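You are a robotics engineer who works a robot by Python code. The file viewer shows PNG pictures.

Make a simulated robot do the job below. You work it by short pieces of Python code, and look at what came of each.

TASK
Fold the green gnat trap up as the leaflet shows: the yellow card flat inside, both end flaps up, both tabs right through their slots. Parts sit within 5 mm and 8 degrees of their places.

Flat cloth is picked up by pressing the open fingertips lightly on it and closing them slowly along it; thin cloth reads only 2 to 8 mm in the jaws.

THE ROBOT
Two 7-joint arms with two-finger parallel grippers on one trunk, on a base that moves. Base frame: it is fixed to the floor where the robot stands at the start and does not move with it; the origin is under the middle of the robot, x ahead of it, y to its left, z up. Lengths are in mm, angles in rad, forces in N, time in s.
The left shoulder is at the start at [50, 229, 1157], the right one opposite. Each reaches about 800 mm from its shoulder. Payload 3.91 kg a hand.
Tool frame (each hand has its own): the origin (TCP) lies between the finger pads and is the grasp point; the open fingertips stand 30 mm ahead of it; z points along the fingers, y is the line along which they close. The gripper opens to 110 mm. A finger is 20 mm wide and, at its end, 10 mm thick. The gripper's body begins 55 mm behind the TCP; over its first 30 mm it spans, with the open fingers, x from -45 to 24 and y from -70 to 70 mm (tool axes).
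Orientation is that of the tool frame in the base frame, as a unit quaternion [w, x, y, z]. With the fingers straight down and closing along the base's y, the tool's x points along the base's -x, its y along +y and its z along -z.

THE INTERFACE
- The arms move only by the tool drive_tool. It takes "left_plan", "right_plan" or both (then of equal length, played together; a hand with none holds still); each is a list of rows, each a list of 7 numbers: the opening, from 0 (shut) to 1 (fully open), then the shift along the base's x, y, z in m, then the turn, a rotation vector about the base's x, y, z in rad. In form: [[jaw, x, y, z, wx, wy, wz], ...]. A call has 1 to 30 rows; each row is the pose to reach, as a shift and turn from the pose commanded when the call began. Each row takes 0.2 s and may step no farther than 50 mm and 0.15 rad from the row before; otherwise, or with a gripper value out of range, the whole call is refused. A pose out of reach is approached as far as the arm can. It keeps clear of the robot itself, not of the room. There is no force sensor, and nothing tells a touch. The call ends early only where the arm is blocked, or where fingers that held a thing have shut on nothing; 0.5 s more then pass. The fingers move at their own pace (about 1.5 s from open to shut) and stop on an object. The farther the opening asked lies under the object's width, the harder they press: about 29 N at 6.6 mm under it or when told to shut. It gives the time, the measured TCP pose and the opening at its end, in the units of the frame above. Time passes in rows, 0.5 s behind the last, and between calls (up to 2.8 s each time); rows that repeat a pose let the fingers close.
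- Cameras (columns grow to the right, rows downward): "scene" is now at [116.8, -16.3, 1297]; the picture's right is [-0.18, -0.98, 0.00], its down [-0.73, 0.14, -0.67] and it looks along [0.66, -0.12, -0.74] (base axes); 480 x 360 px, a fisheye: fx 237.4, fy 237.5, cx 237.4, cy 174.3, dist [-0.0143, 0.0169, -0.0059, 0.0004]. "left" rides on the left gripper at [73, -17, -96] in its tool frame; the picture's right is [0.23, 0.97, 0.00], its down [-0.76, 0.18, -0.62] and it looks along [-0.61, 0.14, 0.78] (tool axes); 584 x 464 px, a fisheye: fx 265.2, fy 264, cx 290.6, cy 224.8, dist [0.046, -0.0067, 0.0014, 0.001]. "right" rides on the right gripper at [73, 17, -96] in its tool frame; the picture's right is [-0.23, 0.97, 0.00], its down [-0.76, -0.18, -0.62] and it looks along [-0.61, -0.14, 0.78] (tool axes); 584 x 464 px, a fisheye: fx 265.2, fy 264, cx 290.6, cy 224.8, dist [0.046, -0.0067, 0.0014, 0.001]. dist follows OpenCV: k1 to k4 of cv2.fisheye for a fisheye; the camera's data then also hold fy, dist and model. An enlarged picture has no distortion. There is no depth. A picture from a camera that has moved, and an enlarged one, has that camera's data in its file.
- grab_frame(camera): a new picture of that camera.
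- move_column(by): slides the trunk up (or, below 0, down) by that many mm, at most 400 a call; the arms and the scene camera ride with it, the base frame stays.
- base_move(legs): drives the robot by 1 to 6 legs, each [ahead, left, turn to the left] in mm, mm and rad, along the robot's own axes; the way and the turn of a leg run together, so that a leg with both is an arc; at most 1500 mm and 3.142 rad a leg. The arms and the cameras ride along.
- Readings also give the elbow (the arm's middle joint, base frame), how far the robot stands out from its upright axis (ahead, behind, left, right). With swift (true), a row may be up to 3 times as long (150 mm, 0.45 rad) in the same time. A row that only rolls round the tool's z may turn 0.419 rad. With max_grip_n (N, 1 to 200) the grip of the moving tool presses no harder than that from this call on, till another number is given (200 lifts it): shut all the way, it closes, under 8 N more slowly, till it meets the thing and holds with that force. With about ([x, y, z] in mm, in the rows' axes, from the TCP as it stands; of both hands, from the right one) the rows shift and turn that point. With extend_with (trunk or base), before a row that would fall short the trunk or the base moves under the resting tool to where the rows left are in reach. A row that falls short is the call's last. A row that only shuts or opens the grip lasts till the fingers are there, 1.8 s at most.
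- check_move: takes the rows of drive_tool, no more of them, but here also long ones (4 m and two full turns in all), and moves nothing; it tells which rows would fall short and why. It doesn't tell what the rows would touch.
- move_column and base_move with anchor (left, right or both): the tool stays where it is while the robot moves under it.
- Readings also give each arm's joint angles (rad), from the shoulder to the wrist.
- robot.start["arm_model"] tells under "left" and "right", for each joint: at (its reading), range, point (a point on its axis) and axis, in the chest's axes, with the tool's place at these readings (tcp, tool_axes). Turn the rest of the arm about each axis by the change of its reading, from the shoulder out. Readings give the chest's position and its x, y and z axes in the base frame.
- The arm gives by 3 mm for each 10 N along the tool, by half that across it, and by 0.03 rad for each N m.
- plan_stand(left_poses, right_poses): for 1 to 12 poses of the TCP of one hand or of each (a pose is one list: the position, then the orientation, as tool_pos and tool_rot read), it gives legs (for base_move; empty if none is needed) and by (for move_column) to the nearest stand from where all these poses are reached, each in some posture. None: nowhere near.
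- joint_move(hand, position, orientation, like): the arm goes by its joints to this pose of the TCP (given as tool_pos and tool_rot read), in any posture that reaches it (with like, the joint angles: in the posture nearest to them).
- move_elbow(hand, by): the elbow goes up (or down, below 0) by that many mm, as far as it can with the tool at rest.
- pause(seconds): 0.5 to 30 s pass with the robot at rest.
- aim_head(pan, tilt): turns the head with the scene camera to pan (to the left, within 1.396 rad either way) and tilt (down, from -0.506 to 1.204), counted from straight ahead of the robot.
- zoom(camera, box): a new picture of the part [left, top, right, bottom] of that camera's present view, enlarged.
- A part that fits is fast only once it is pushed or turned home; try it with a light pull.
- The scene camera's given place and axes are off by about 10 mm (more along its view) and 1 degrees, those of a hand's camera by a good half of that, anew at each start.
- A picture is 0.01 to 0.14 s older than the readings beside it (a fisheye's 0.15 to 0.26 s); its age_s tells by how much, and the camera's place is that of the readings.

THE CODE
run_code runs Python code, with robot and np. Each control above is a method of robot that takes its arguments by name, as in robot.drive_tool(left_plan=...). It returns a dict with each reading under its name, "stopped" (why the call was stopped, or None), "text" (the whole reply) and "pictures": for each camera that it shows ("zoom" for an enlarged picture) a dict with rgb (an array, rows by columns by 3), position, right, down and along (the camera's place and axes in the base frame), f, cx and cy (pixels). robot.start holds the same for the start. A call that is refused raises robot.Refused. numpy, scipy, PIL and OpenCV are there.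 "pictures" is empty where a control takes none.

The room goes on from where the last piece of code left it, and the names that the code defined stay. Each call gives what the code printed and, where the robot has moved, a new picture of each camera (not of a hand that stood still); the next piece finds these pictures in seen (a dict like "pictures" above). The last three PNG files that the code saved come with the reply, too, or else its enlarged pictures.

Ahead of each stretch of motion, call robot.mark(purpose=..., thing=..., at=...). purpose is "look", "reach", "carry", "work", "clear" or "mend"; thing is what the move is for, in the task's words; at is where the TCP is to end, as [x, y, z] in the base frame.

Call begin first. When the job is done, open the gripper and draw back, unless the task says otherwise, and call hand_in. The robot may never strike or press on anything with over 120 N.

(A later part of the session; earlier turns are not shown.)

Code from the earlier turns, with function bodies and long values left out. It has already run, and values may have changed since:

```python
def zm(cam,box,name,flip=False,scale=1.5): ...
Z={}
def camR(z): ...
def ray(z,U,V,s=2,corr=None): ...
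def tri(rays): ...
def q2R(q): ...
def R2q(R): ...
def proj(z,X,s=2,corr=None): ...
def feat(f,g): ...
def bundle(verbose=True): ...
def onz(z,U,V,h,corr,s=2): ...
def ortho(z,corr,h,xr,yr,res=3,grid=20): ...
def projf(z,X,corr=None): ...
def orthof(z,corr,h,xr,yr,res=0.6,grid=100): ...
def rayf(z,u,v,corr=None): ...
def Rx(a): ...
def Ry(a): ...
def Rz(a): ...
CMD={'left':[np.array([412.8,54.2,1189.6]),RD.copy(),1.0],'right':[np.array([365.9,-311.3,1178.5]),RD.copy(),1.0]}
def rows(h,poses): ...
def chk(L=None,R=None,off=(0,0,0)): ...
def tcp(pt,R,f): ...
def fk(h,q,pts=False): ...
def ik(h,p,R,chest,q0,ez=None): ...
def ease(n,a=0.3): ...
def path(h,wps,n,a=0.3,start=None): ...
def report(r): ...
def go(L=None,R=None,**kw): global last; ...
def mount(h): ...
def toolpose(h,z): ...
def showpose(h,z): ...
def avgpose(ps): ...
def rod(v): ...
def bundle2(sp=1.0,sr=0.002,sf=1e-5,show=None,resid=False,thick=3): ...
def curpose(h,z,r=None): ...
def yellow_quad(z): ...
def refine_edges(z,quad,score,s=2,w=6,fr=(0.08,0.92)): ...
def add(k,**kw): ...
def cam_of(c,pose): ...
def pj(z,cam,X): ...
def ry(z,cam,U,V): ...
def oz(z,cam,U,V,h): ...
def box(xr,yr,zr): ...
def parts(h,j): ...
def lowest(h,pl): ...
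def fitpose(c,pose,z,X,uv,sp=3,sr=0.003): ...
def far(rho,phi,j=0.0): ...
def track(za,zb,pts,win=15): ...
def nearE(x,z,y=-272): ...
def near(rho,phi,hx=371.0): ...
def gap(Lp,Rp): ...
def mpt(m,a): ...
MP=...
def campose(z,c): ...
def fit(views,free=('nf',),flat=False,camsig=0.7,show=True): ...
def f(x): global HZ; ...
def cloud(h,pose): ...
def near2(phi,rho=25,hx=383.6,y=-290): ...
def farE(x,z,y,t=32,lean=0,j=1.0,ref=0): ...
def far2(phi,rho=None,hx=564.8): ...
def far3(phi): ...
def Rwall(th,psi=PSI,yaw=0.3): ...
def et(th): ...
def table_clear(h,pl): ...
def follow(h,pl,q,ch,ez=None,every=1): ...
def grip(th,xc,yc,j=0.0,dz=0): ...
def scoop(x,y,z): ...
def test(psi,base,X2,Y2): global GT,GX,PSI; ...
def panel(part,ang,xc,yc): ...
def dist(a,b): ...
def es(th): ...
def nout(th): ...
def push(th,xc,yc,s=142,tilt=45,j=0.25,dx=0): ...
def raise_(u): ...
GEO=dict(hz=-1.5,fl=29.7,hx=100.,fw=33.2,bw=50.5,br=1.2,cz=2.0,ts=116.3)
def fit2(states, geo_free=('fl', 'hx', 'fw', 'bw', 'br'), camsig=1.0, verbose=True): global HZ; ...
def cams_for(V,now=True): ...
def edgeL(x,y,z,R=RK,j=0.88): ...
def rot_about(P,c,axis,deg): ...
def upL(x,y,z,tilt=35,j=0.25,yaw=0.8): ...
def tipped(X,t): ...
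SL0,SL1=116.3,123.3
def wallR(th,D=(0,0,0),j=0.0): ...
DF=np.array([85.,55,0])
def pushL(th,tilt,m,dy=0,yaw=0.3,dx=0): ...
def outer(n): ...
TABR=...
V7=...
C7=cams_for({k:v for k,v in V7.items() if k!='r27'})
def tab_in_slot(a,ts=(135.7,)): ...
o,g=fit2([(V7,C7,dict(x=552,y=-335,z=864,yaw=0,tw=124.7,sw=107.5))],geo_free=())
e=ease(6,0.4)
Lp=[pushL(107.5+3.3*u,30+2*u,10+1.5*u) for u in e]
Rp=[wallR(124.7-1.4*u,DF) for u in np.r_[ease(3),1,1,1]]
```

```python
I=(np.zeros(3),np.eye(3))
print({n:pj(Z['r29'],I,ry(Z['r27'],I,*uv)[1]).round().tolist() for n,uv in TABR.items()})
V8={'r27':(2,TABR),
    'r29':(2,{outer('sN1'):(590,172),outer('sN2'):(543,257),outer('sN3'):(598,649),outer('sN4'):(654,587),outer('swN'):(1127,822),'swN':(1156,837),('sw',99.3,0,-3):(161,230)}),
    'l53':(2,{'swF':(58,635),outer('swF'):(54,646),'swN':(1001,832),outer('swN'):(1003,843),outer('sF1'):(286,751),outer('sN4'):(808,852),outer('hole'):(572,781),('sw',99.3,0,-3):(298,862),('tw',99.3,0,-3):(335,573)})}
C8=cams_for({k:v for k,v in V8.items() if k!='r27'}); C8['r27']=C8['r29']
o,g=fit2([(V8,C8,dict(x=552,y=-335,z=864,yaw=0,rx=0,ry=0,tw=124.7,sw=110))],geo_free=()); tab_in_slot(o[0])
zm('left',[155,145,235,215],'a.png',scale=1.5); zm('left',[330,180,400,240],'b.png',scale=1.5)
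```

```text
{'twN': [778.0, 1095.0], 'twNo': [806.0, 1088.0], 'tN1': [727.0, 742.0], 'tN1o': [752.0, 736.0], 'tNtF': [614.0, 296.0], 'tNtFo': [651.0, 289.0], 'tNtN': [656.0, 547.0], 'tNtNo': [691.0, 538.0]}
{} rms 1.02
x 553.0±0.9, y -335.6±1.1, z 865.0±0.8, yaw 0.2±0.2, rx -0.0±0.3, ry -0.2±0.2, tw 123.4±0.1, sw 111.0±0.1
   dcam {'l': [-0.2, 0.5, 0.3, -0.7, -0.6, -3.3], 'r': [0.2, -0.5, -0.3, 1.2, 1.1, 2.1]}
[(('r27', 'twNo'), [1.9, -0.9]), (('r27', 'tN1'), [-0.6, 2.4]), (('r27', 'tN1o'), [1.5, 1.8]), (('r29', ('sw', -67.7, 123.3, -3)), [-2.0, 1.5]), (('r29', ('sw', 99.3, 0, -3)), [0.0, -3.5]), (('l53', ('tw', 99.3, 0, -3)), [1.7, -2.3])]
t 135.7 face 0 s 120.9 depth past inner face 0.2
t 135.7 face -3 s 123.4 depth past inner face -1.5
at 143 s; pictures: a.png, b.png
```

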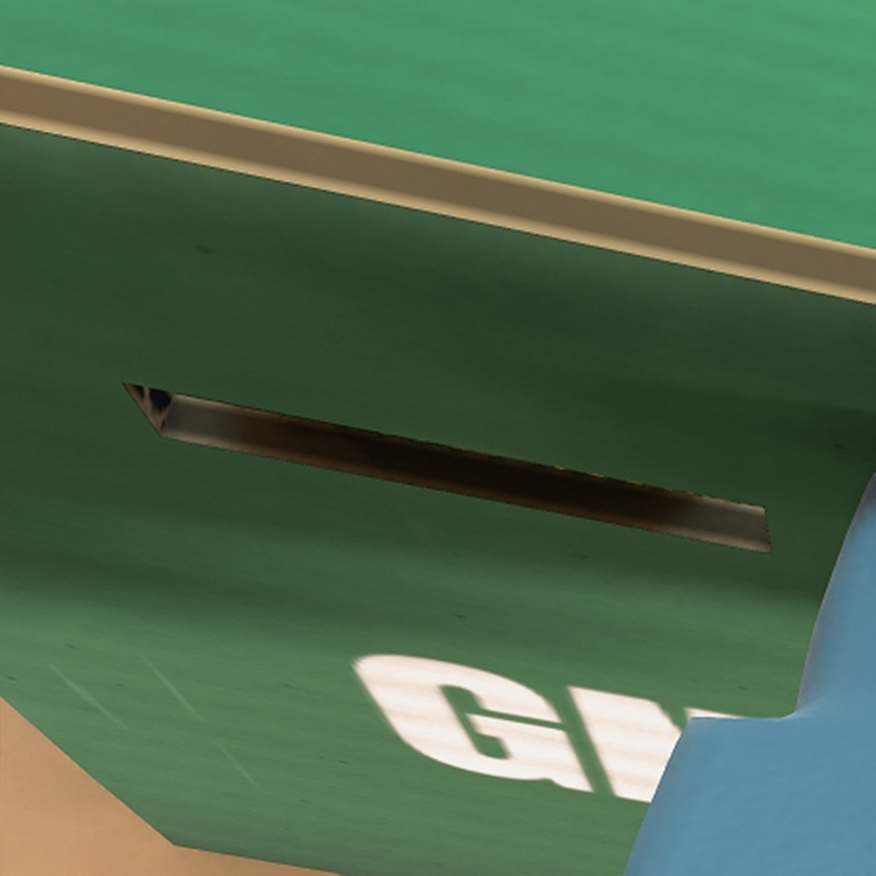

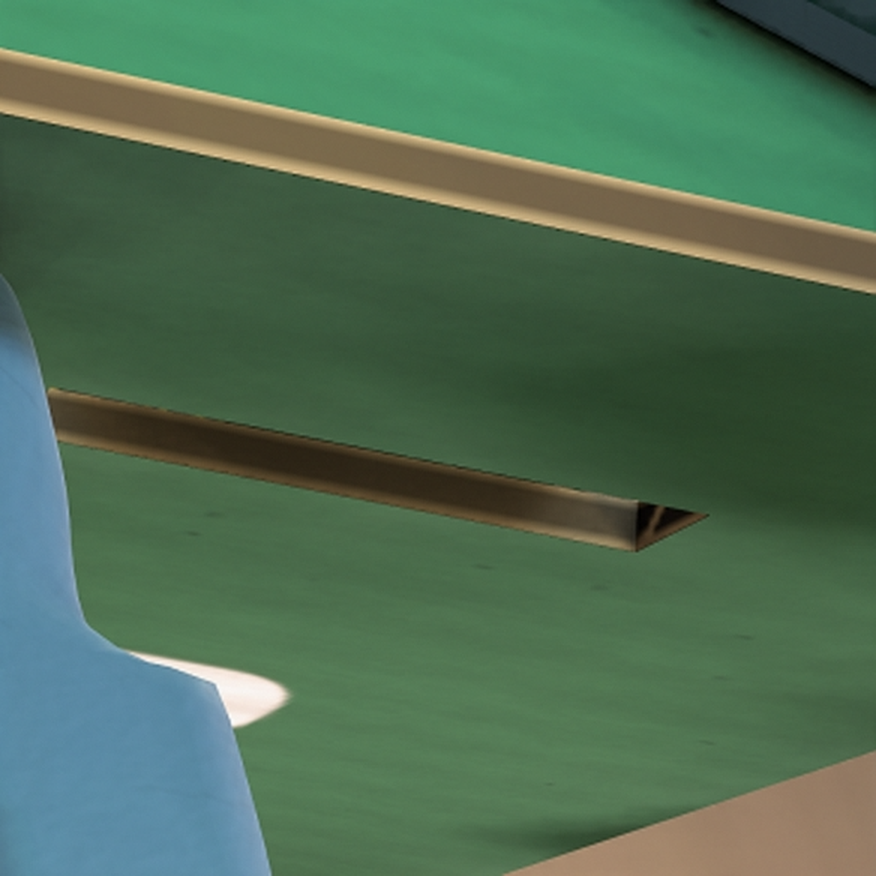

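```python
def clear(sw,tw):
    a=dict(sw=sw,tw=tw); ss=[]
    for t in np.arange(112,135.8,0.1):
        for nn in (0,-3):
            X=mpt(('tw',0,t,nn),a)-mpt(('sw',0,0,0),a); d=X@nout(sw)
            if 0<=d<=3: ss.append(X@es(sw))
    return (min(ss)-SL0,SL1-max(ss)) if ss else (9,9)
BEST={}
for sw in np.arange(111,121.1,1):
    tws=np.arange(118,126,0.1); c=[min(clear(sw,t)) if clear(sw,t)[0]<9 else -9 for t in tws]; BEST[sw]=tws[int(np.argmax(c))]
    a=dict(sw=sw,tw=BEST[sw]); X=mpt(('tw',0,GEO['ts'],0),a)-mpt(('sw',0,0,0),a); print(sw,round(BEST[sw],1),round(max(c),1),'shoulder gap',round(-X@nout(sw),1))
seq=[(110.9,123.7),(111.3,123.9),(111.9,123.9),(112.6,123.7),(113.3,123.4),(113.9,123.1),(114.2,123.0)]
r=go(L=[pushL(a,32+(a-110.8)*0.6,11.5) for a,b in seq],R=[wallR(b,DF) for a,b in seq]); last=robot.pause(seconds=0.5)
Z['l54']=zm('left',[110,20,470,260],'a.png',scale=2); showpose('left',Z['l54'])
Z['r30']=zm('right',[140,0,360,230],'b.png',scale=2); showpose('right',Z['r30'])
```

```text
111.0 123.9 3.2 shoulder gap 14.6
112.0 124.1 1.1 shoulder gap 12.5
113.0 123.8 0.7 shoulder gap 10.9
114.0 123.3 0.7 shoulder gap 9.5
115.0 122.8 0.7 shoulder gap 8.1
116.0 122.3 0.8 shoulder gap 6.7
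117.0 121.8 0.8 shoulder gap 5.3
118.0 121.3 0.9 shoulder gap 3.8
119.0 120.8 0.9 shoulder gap 2.3
120.0 120.3 0.9 shoulder gap 0.7
121.0 119.8 0.9 shoulder gap -0.8
left cmd [ 552.1 -306.5 1010.9] read-cmd [ 0.4 -0.2  0. ] rot [ 0.2  0.2 -0.1] w 27.4 q [1.555, 0.218, -1.506, 1.309, -1.309, 1.107, -0.536] elbow [397.8, 58.3, 1153.3]
right cmd [ 460.4 -356.8  924.6] read-cmd [-0.2  1.8  1.3] rot [-0.3  0.  -0.1] w 2.2 q [1.688, 0.353, -2.145, 2.21, 0.688, -1.81, -1.428] elbow [382.5, -541.1, 1180.9]
stopped: None t 144.3 chest [39.9, -218.8, 1154.8] [45.1, -219.9, -0.007]
left cam-derived [ 553.  -306.7 1010.7] minus cmd [ 0.9 -0.2 -0.1] [-0.03, 0.24, -0.2]
right cam-derived [ 460.9 -355.   925. ] minus cmd [0.6 1.7 0.4] [-0.27, -0.18, -0.22]
at 145 s; pictures: scene, left, a.png, b.png
```

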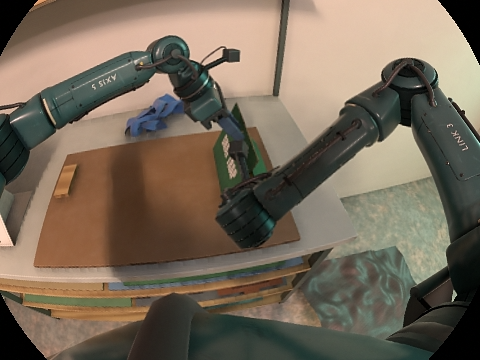

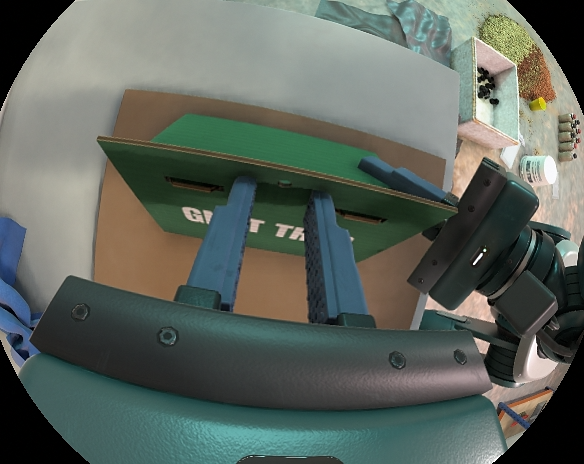

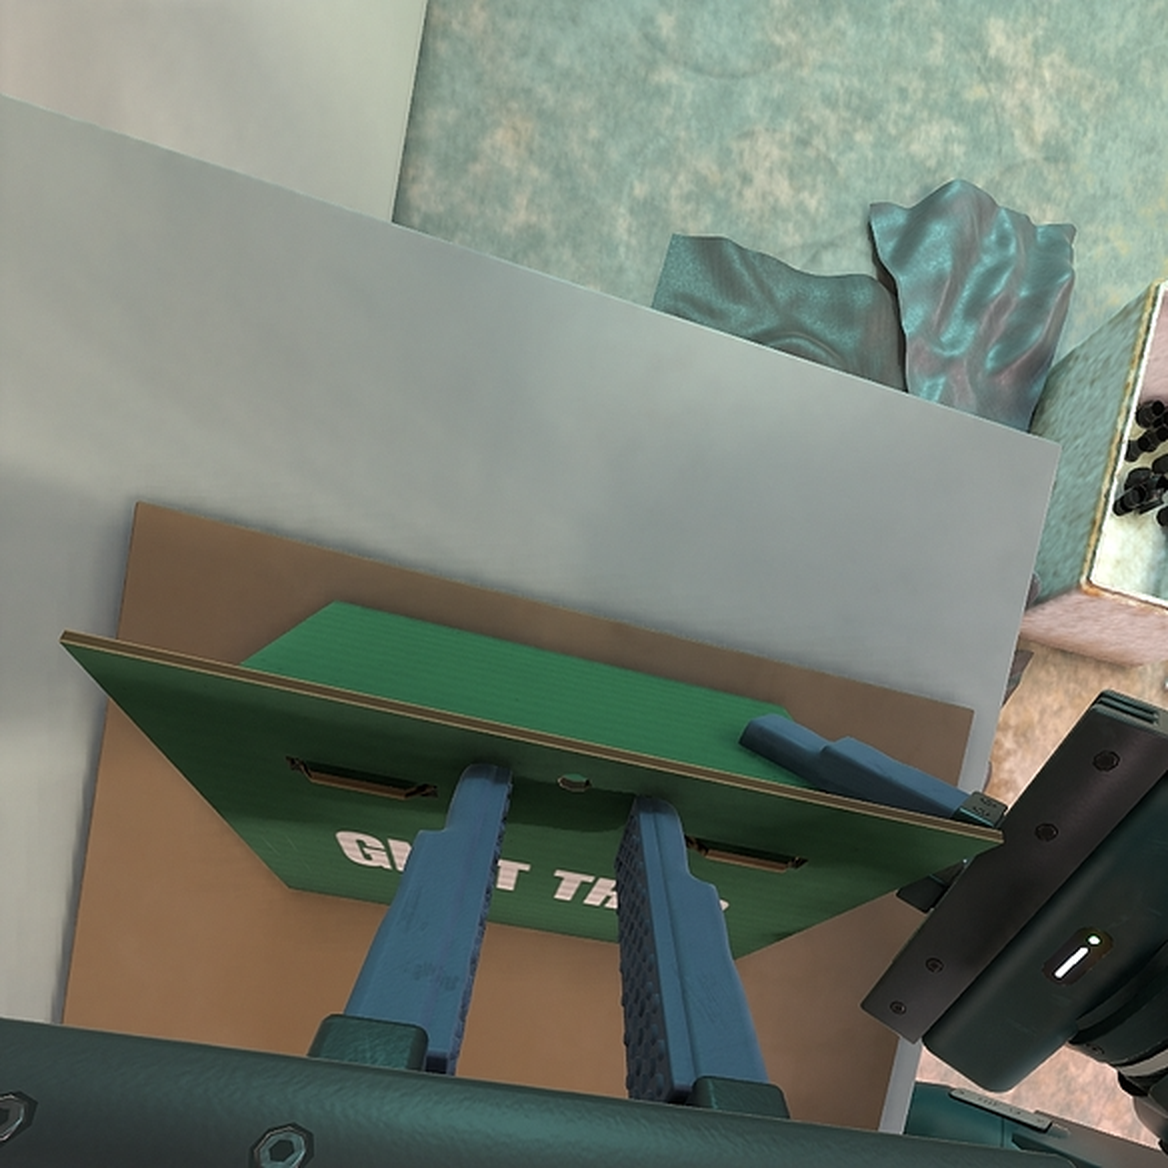

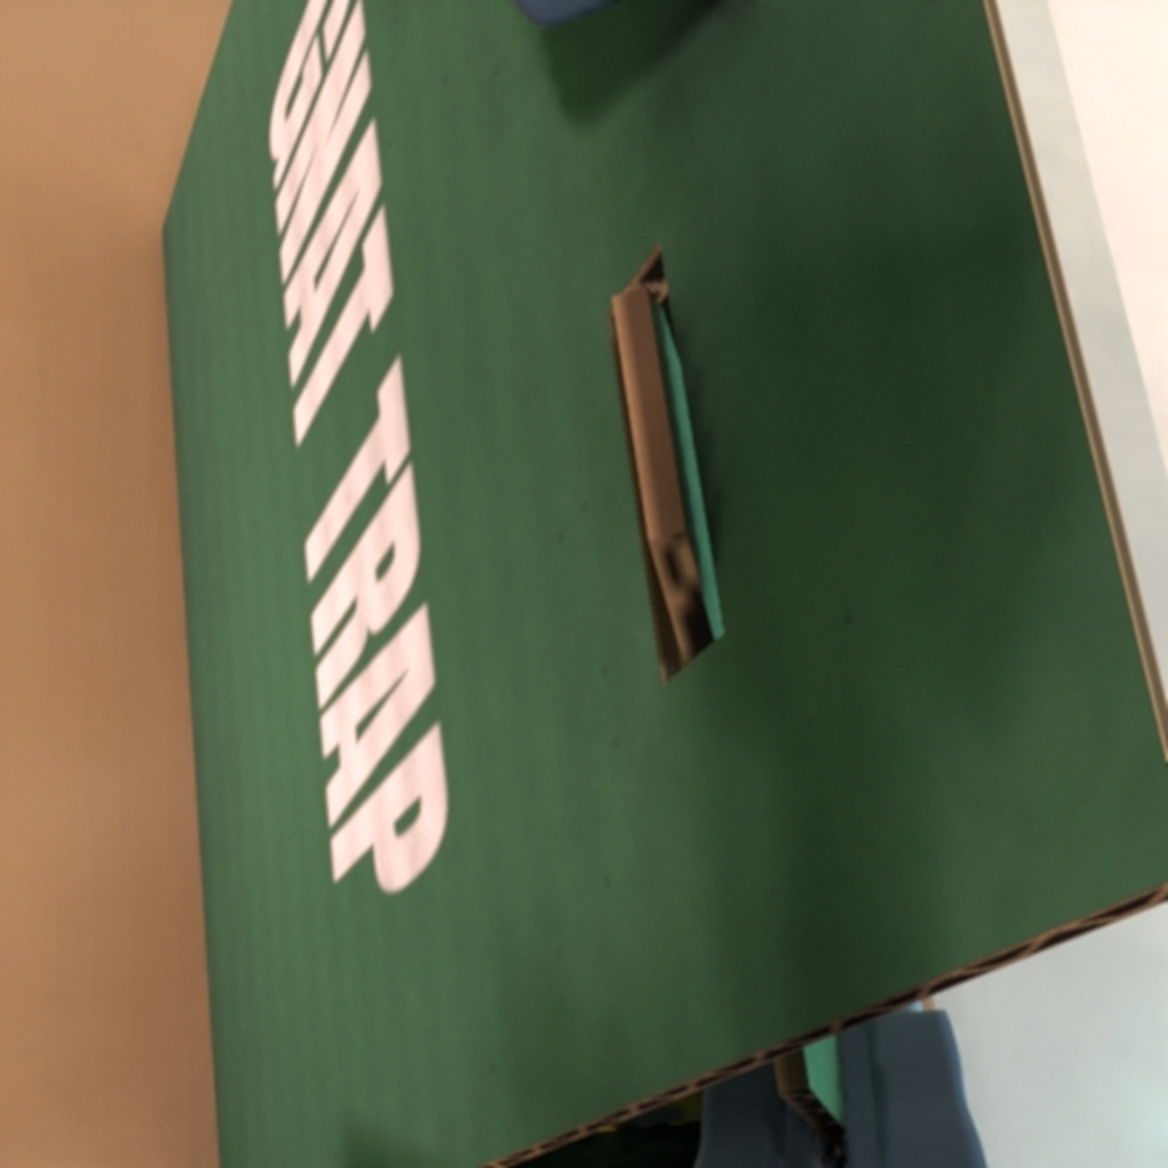

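```python
print(CMD)
print(DF)
Z['l0']=zm('left',[110,20,470,260],'a.png',scale=2)
Z['r0']=zm('right',[140,0,360,230],'b.png',scale=2)
Z['s0']=zm('scene',[195,95,285,200],'c.png',scale=2)
```

```text
{'left': [array([ 552.1, -306.5, 1010.9]), array([[ 0. , -1. ,  0. ],
       [-0.8, -0. , -0.6],
       [ 0.6, -0. , -0.8]]), 0.25], 'right': [array([ 460.4, -356.8,  924.6]), array([[ 0.7,  0. ,  0.7],
       [ 0.4, -0.8, -0.4],
       [ 0.6,  0.5, -0.6]]), 0.0]}
[85. 55.  0.]
at 145 s; pictures: a.png, b.png, c.png
```

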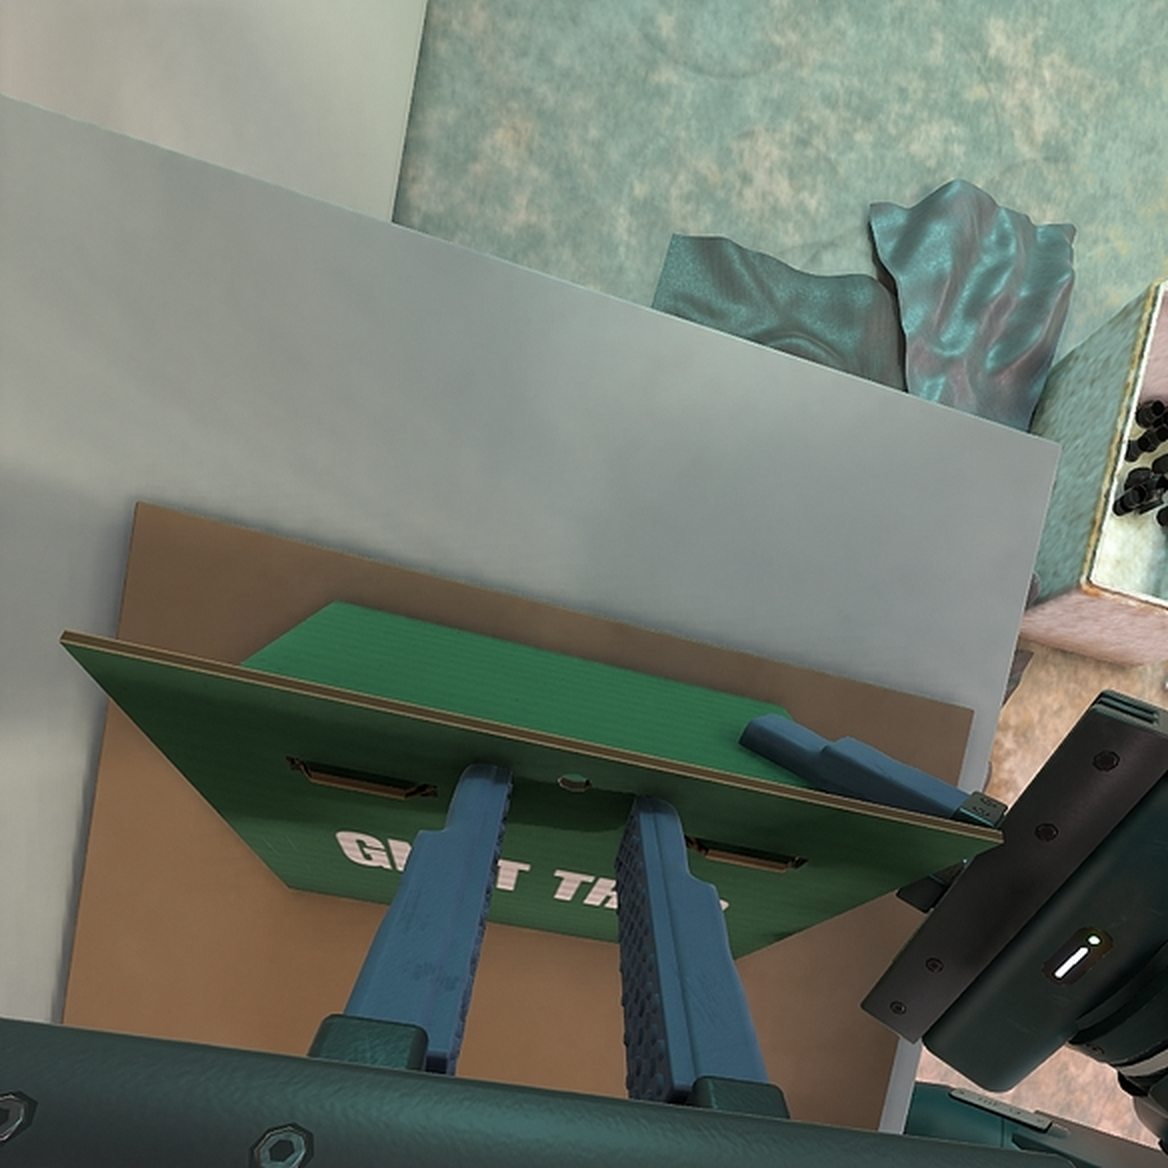

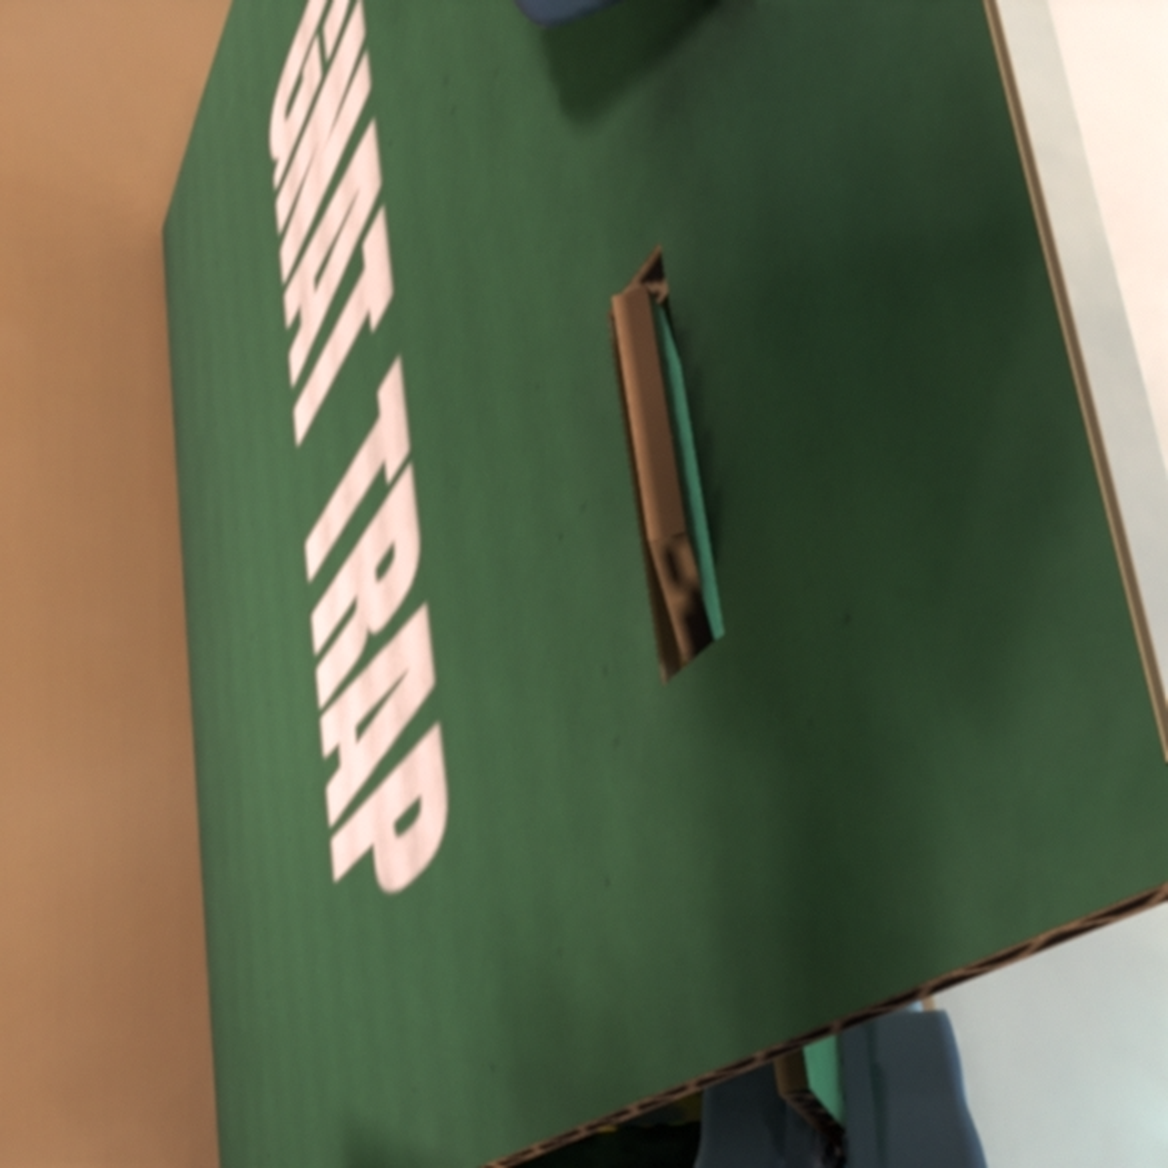

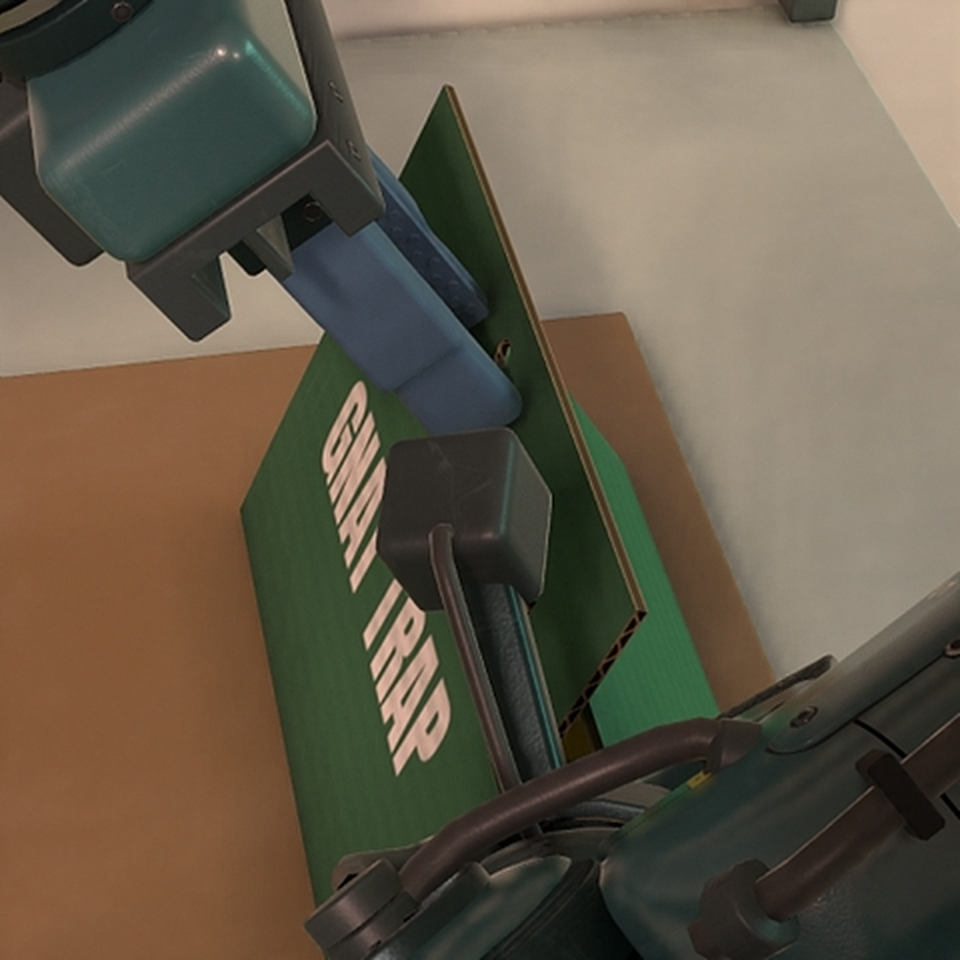

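```python
sws=114.2+(120.8-114.2)*np.clip(ease(8,0.3),0,1)
twf=lambda s: np.interp(s,[114.2,115,116,117,118,119,120,120.5,123],[123.0,122.7,122.2,121.7,121.2,120.7,120.2,120.0,120.0])
Lp=[pushL(s,34.04+(s-114.2)*0.15,11.5) for s in sws]
Rp=[wallR(twf(s),DF) for s in sws]
print(gap(Lp,Rp)); chk(Lp,Rp)
robot.mark(purpose='work',thing='slot wall over the tabs',at=[float(v) for v in Lp[-1][0]])
go(L=Lp,R=Rp)
Z['l1']=zm('left',[110,20,470,260],'a.png',scale=2)
Z['r1']=zm('right',[140,0,360,230],'b.png',scale=2)
Z['s1']=zm('scene',[195,95,285,200],'c.png',scale=2)
```

```text
[20, 19, 18, 17, 16, 15, 15, 15]
every row is in reach
left cmd [ 552.1 -320.6 1003.1] read-cmd [-0.6  2.9  2.8] rot [-0.3  0.5 -0.1] w 27.7 q [1.536, 0.192, -1.501, 1.286, -1.311, 1.082, -0.541] elbow [398.4, 48.0, 1147.5]
right cmd [ 460.4 -360.1  926.6] read-cmd [0.2 0.8 0.8] rot [-0.3 -0.1 -0.2] w 2.2 q [1.696, 0.398, -2.14, 2.238, 0.668, -1.773, -1.415] elbow [379.5, -554.1, 1180.3]
stopped: None t 146.9 chest [39.5, -218.4, 1154.8] [45.0, -219.8, -0.007]
at 147 s; pictures: scene, right, left, a.png, b.png, c.png
```

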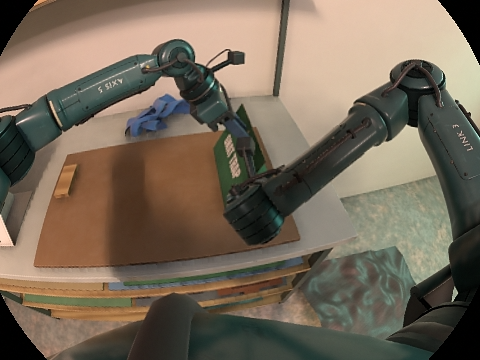

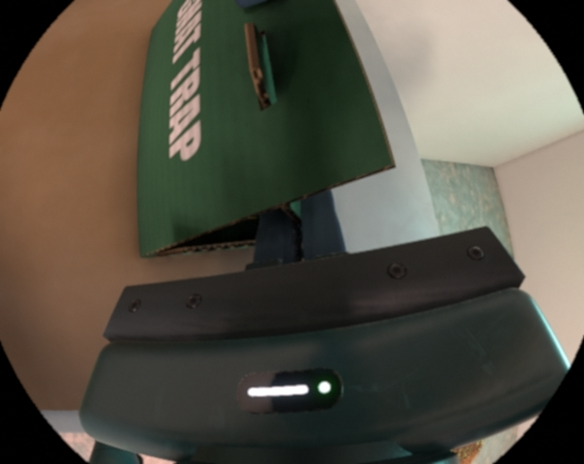

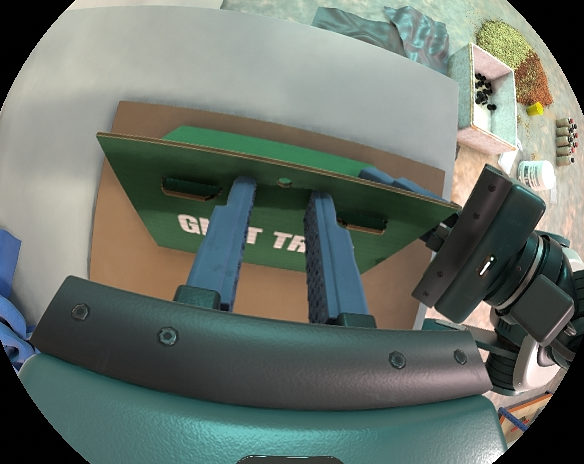

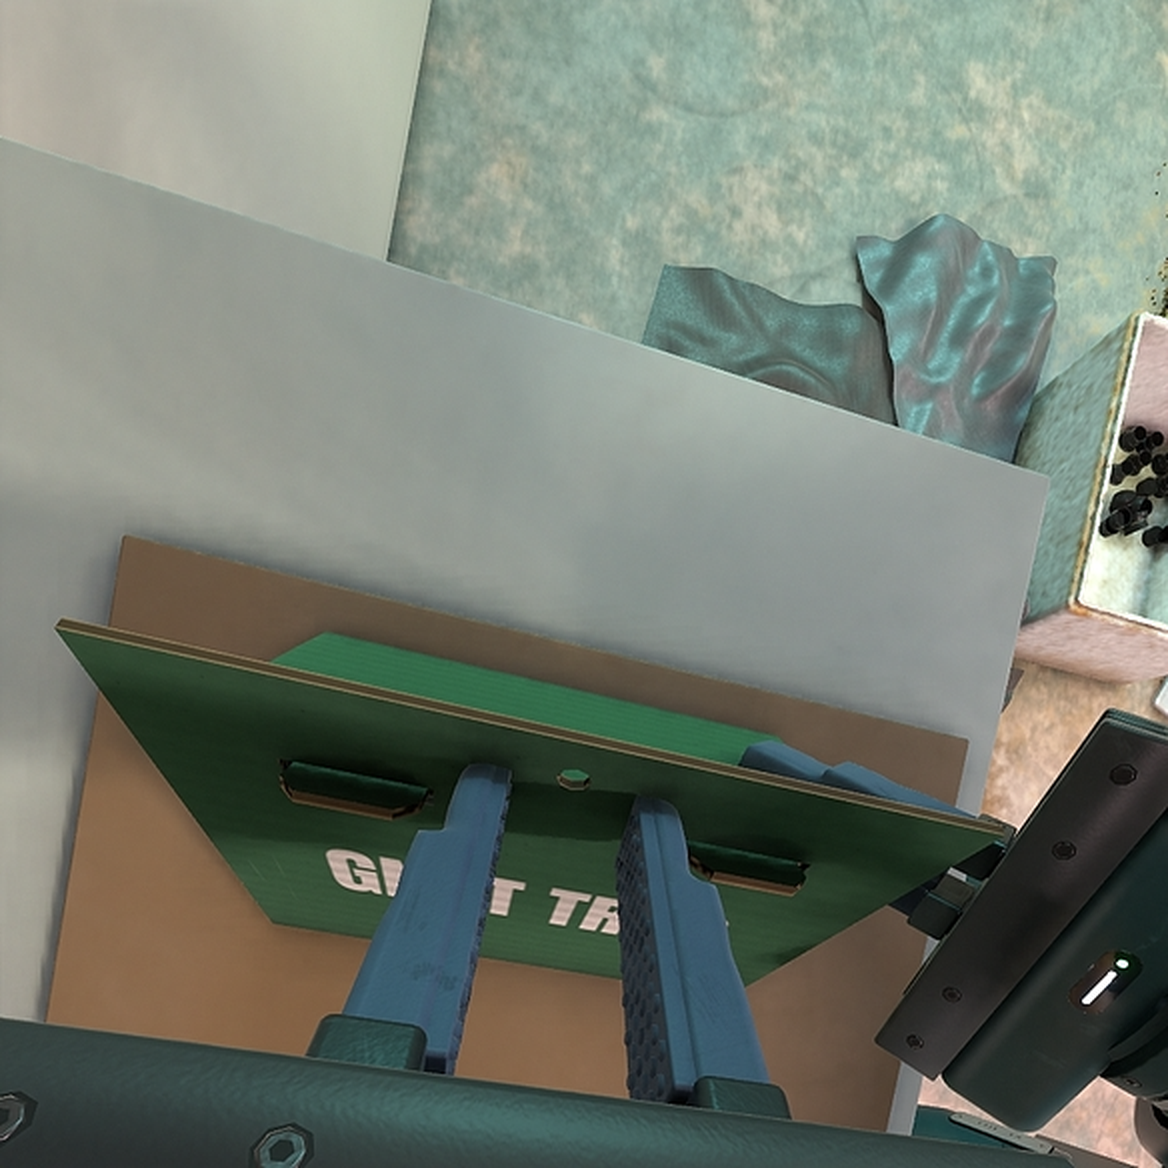

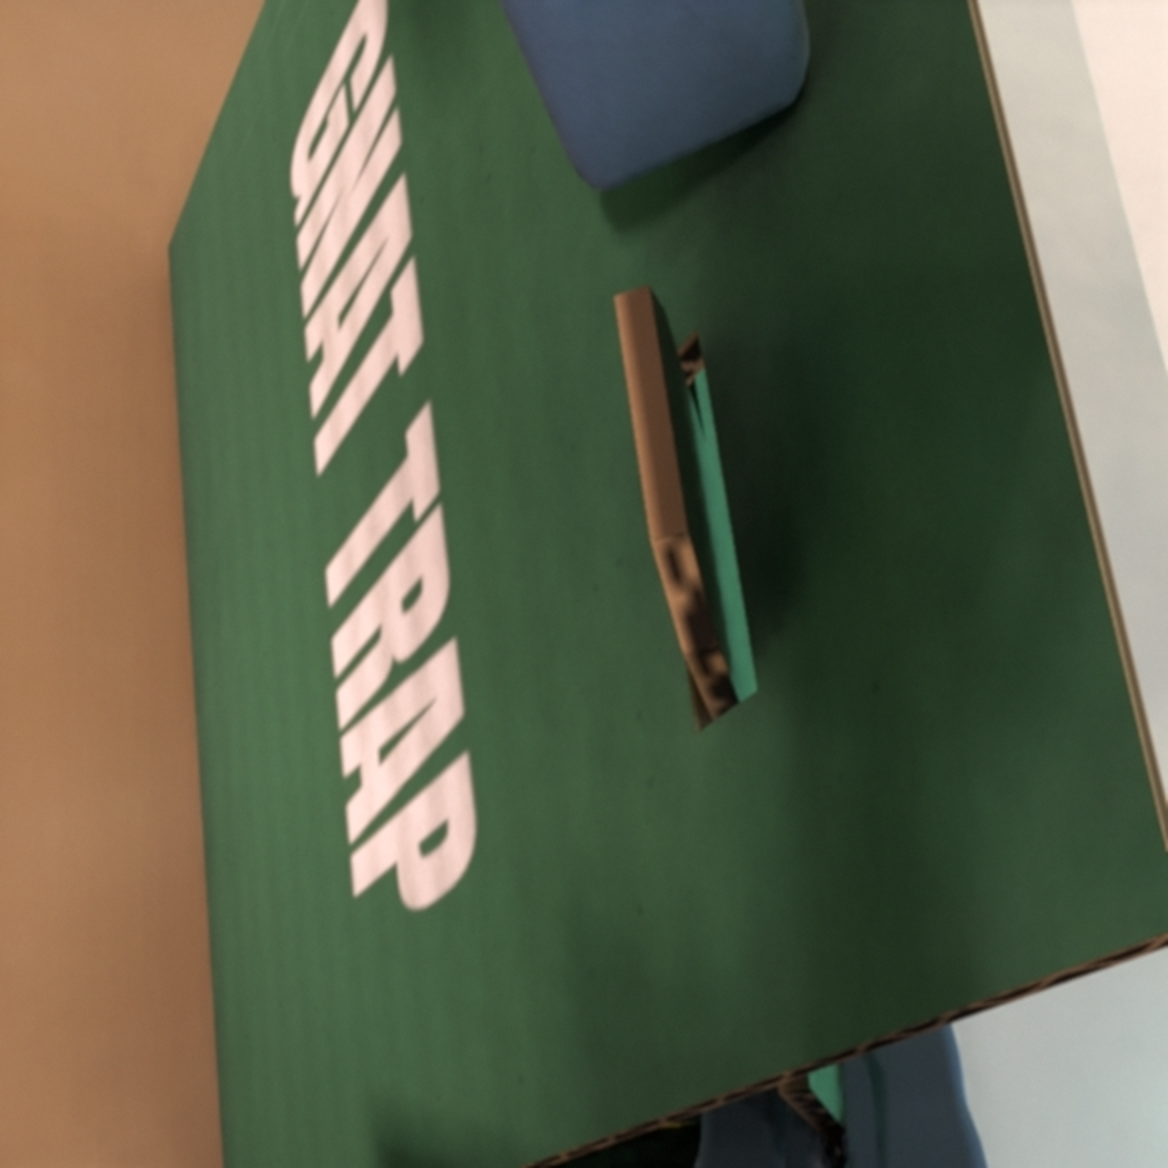

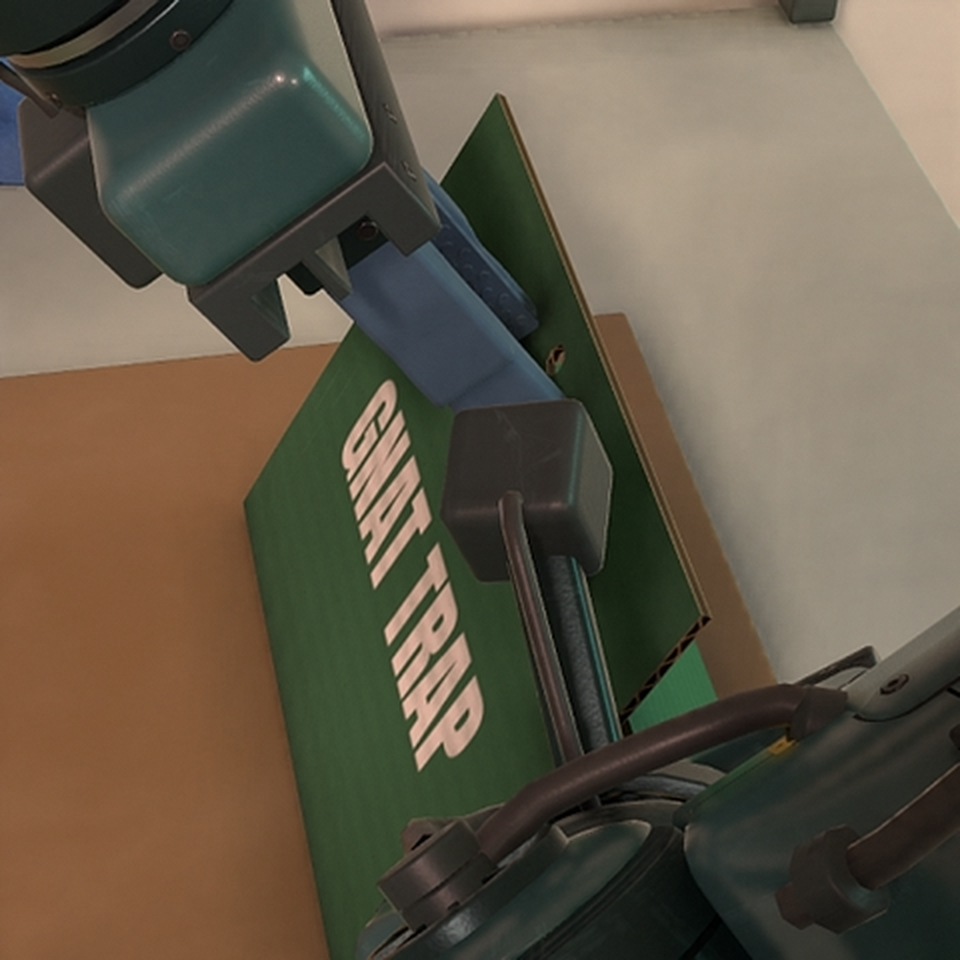

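```python
Z['l2']=zm('left',[150,155,240,225],'a.png',scale=2)
Z['r2']=zm('right',[205,10,315,125],'b.png',scale=2)
Z['r3']=zm('right',[120,140,400,290],'c.png',scale=2)
print(TABR)
```

```text
{'twN': (712, 888), 'twNo': (731, 883), 'tN1': (677, 645), 'tN1o': (694, 641), 'tNtF': (599, 339), 'tNtFo': (625, 334), 'tNtN': (628, 511), 'tNtNo': (652, 505)}
at 147 s; pictures: a.png, b.png, c.png
```

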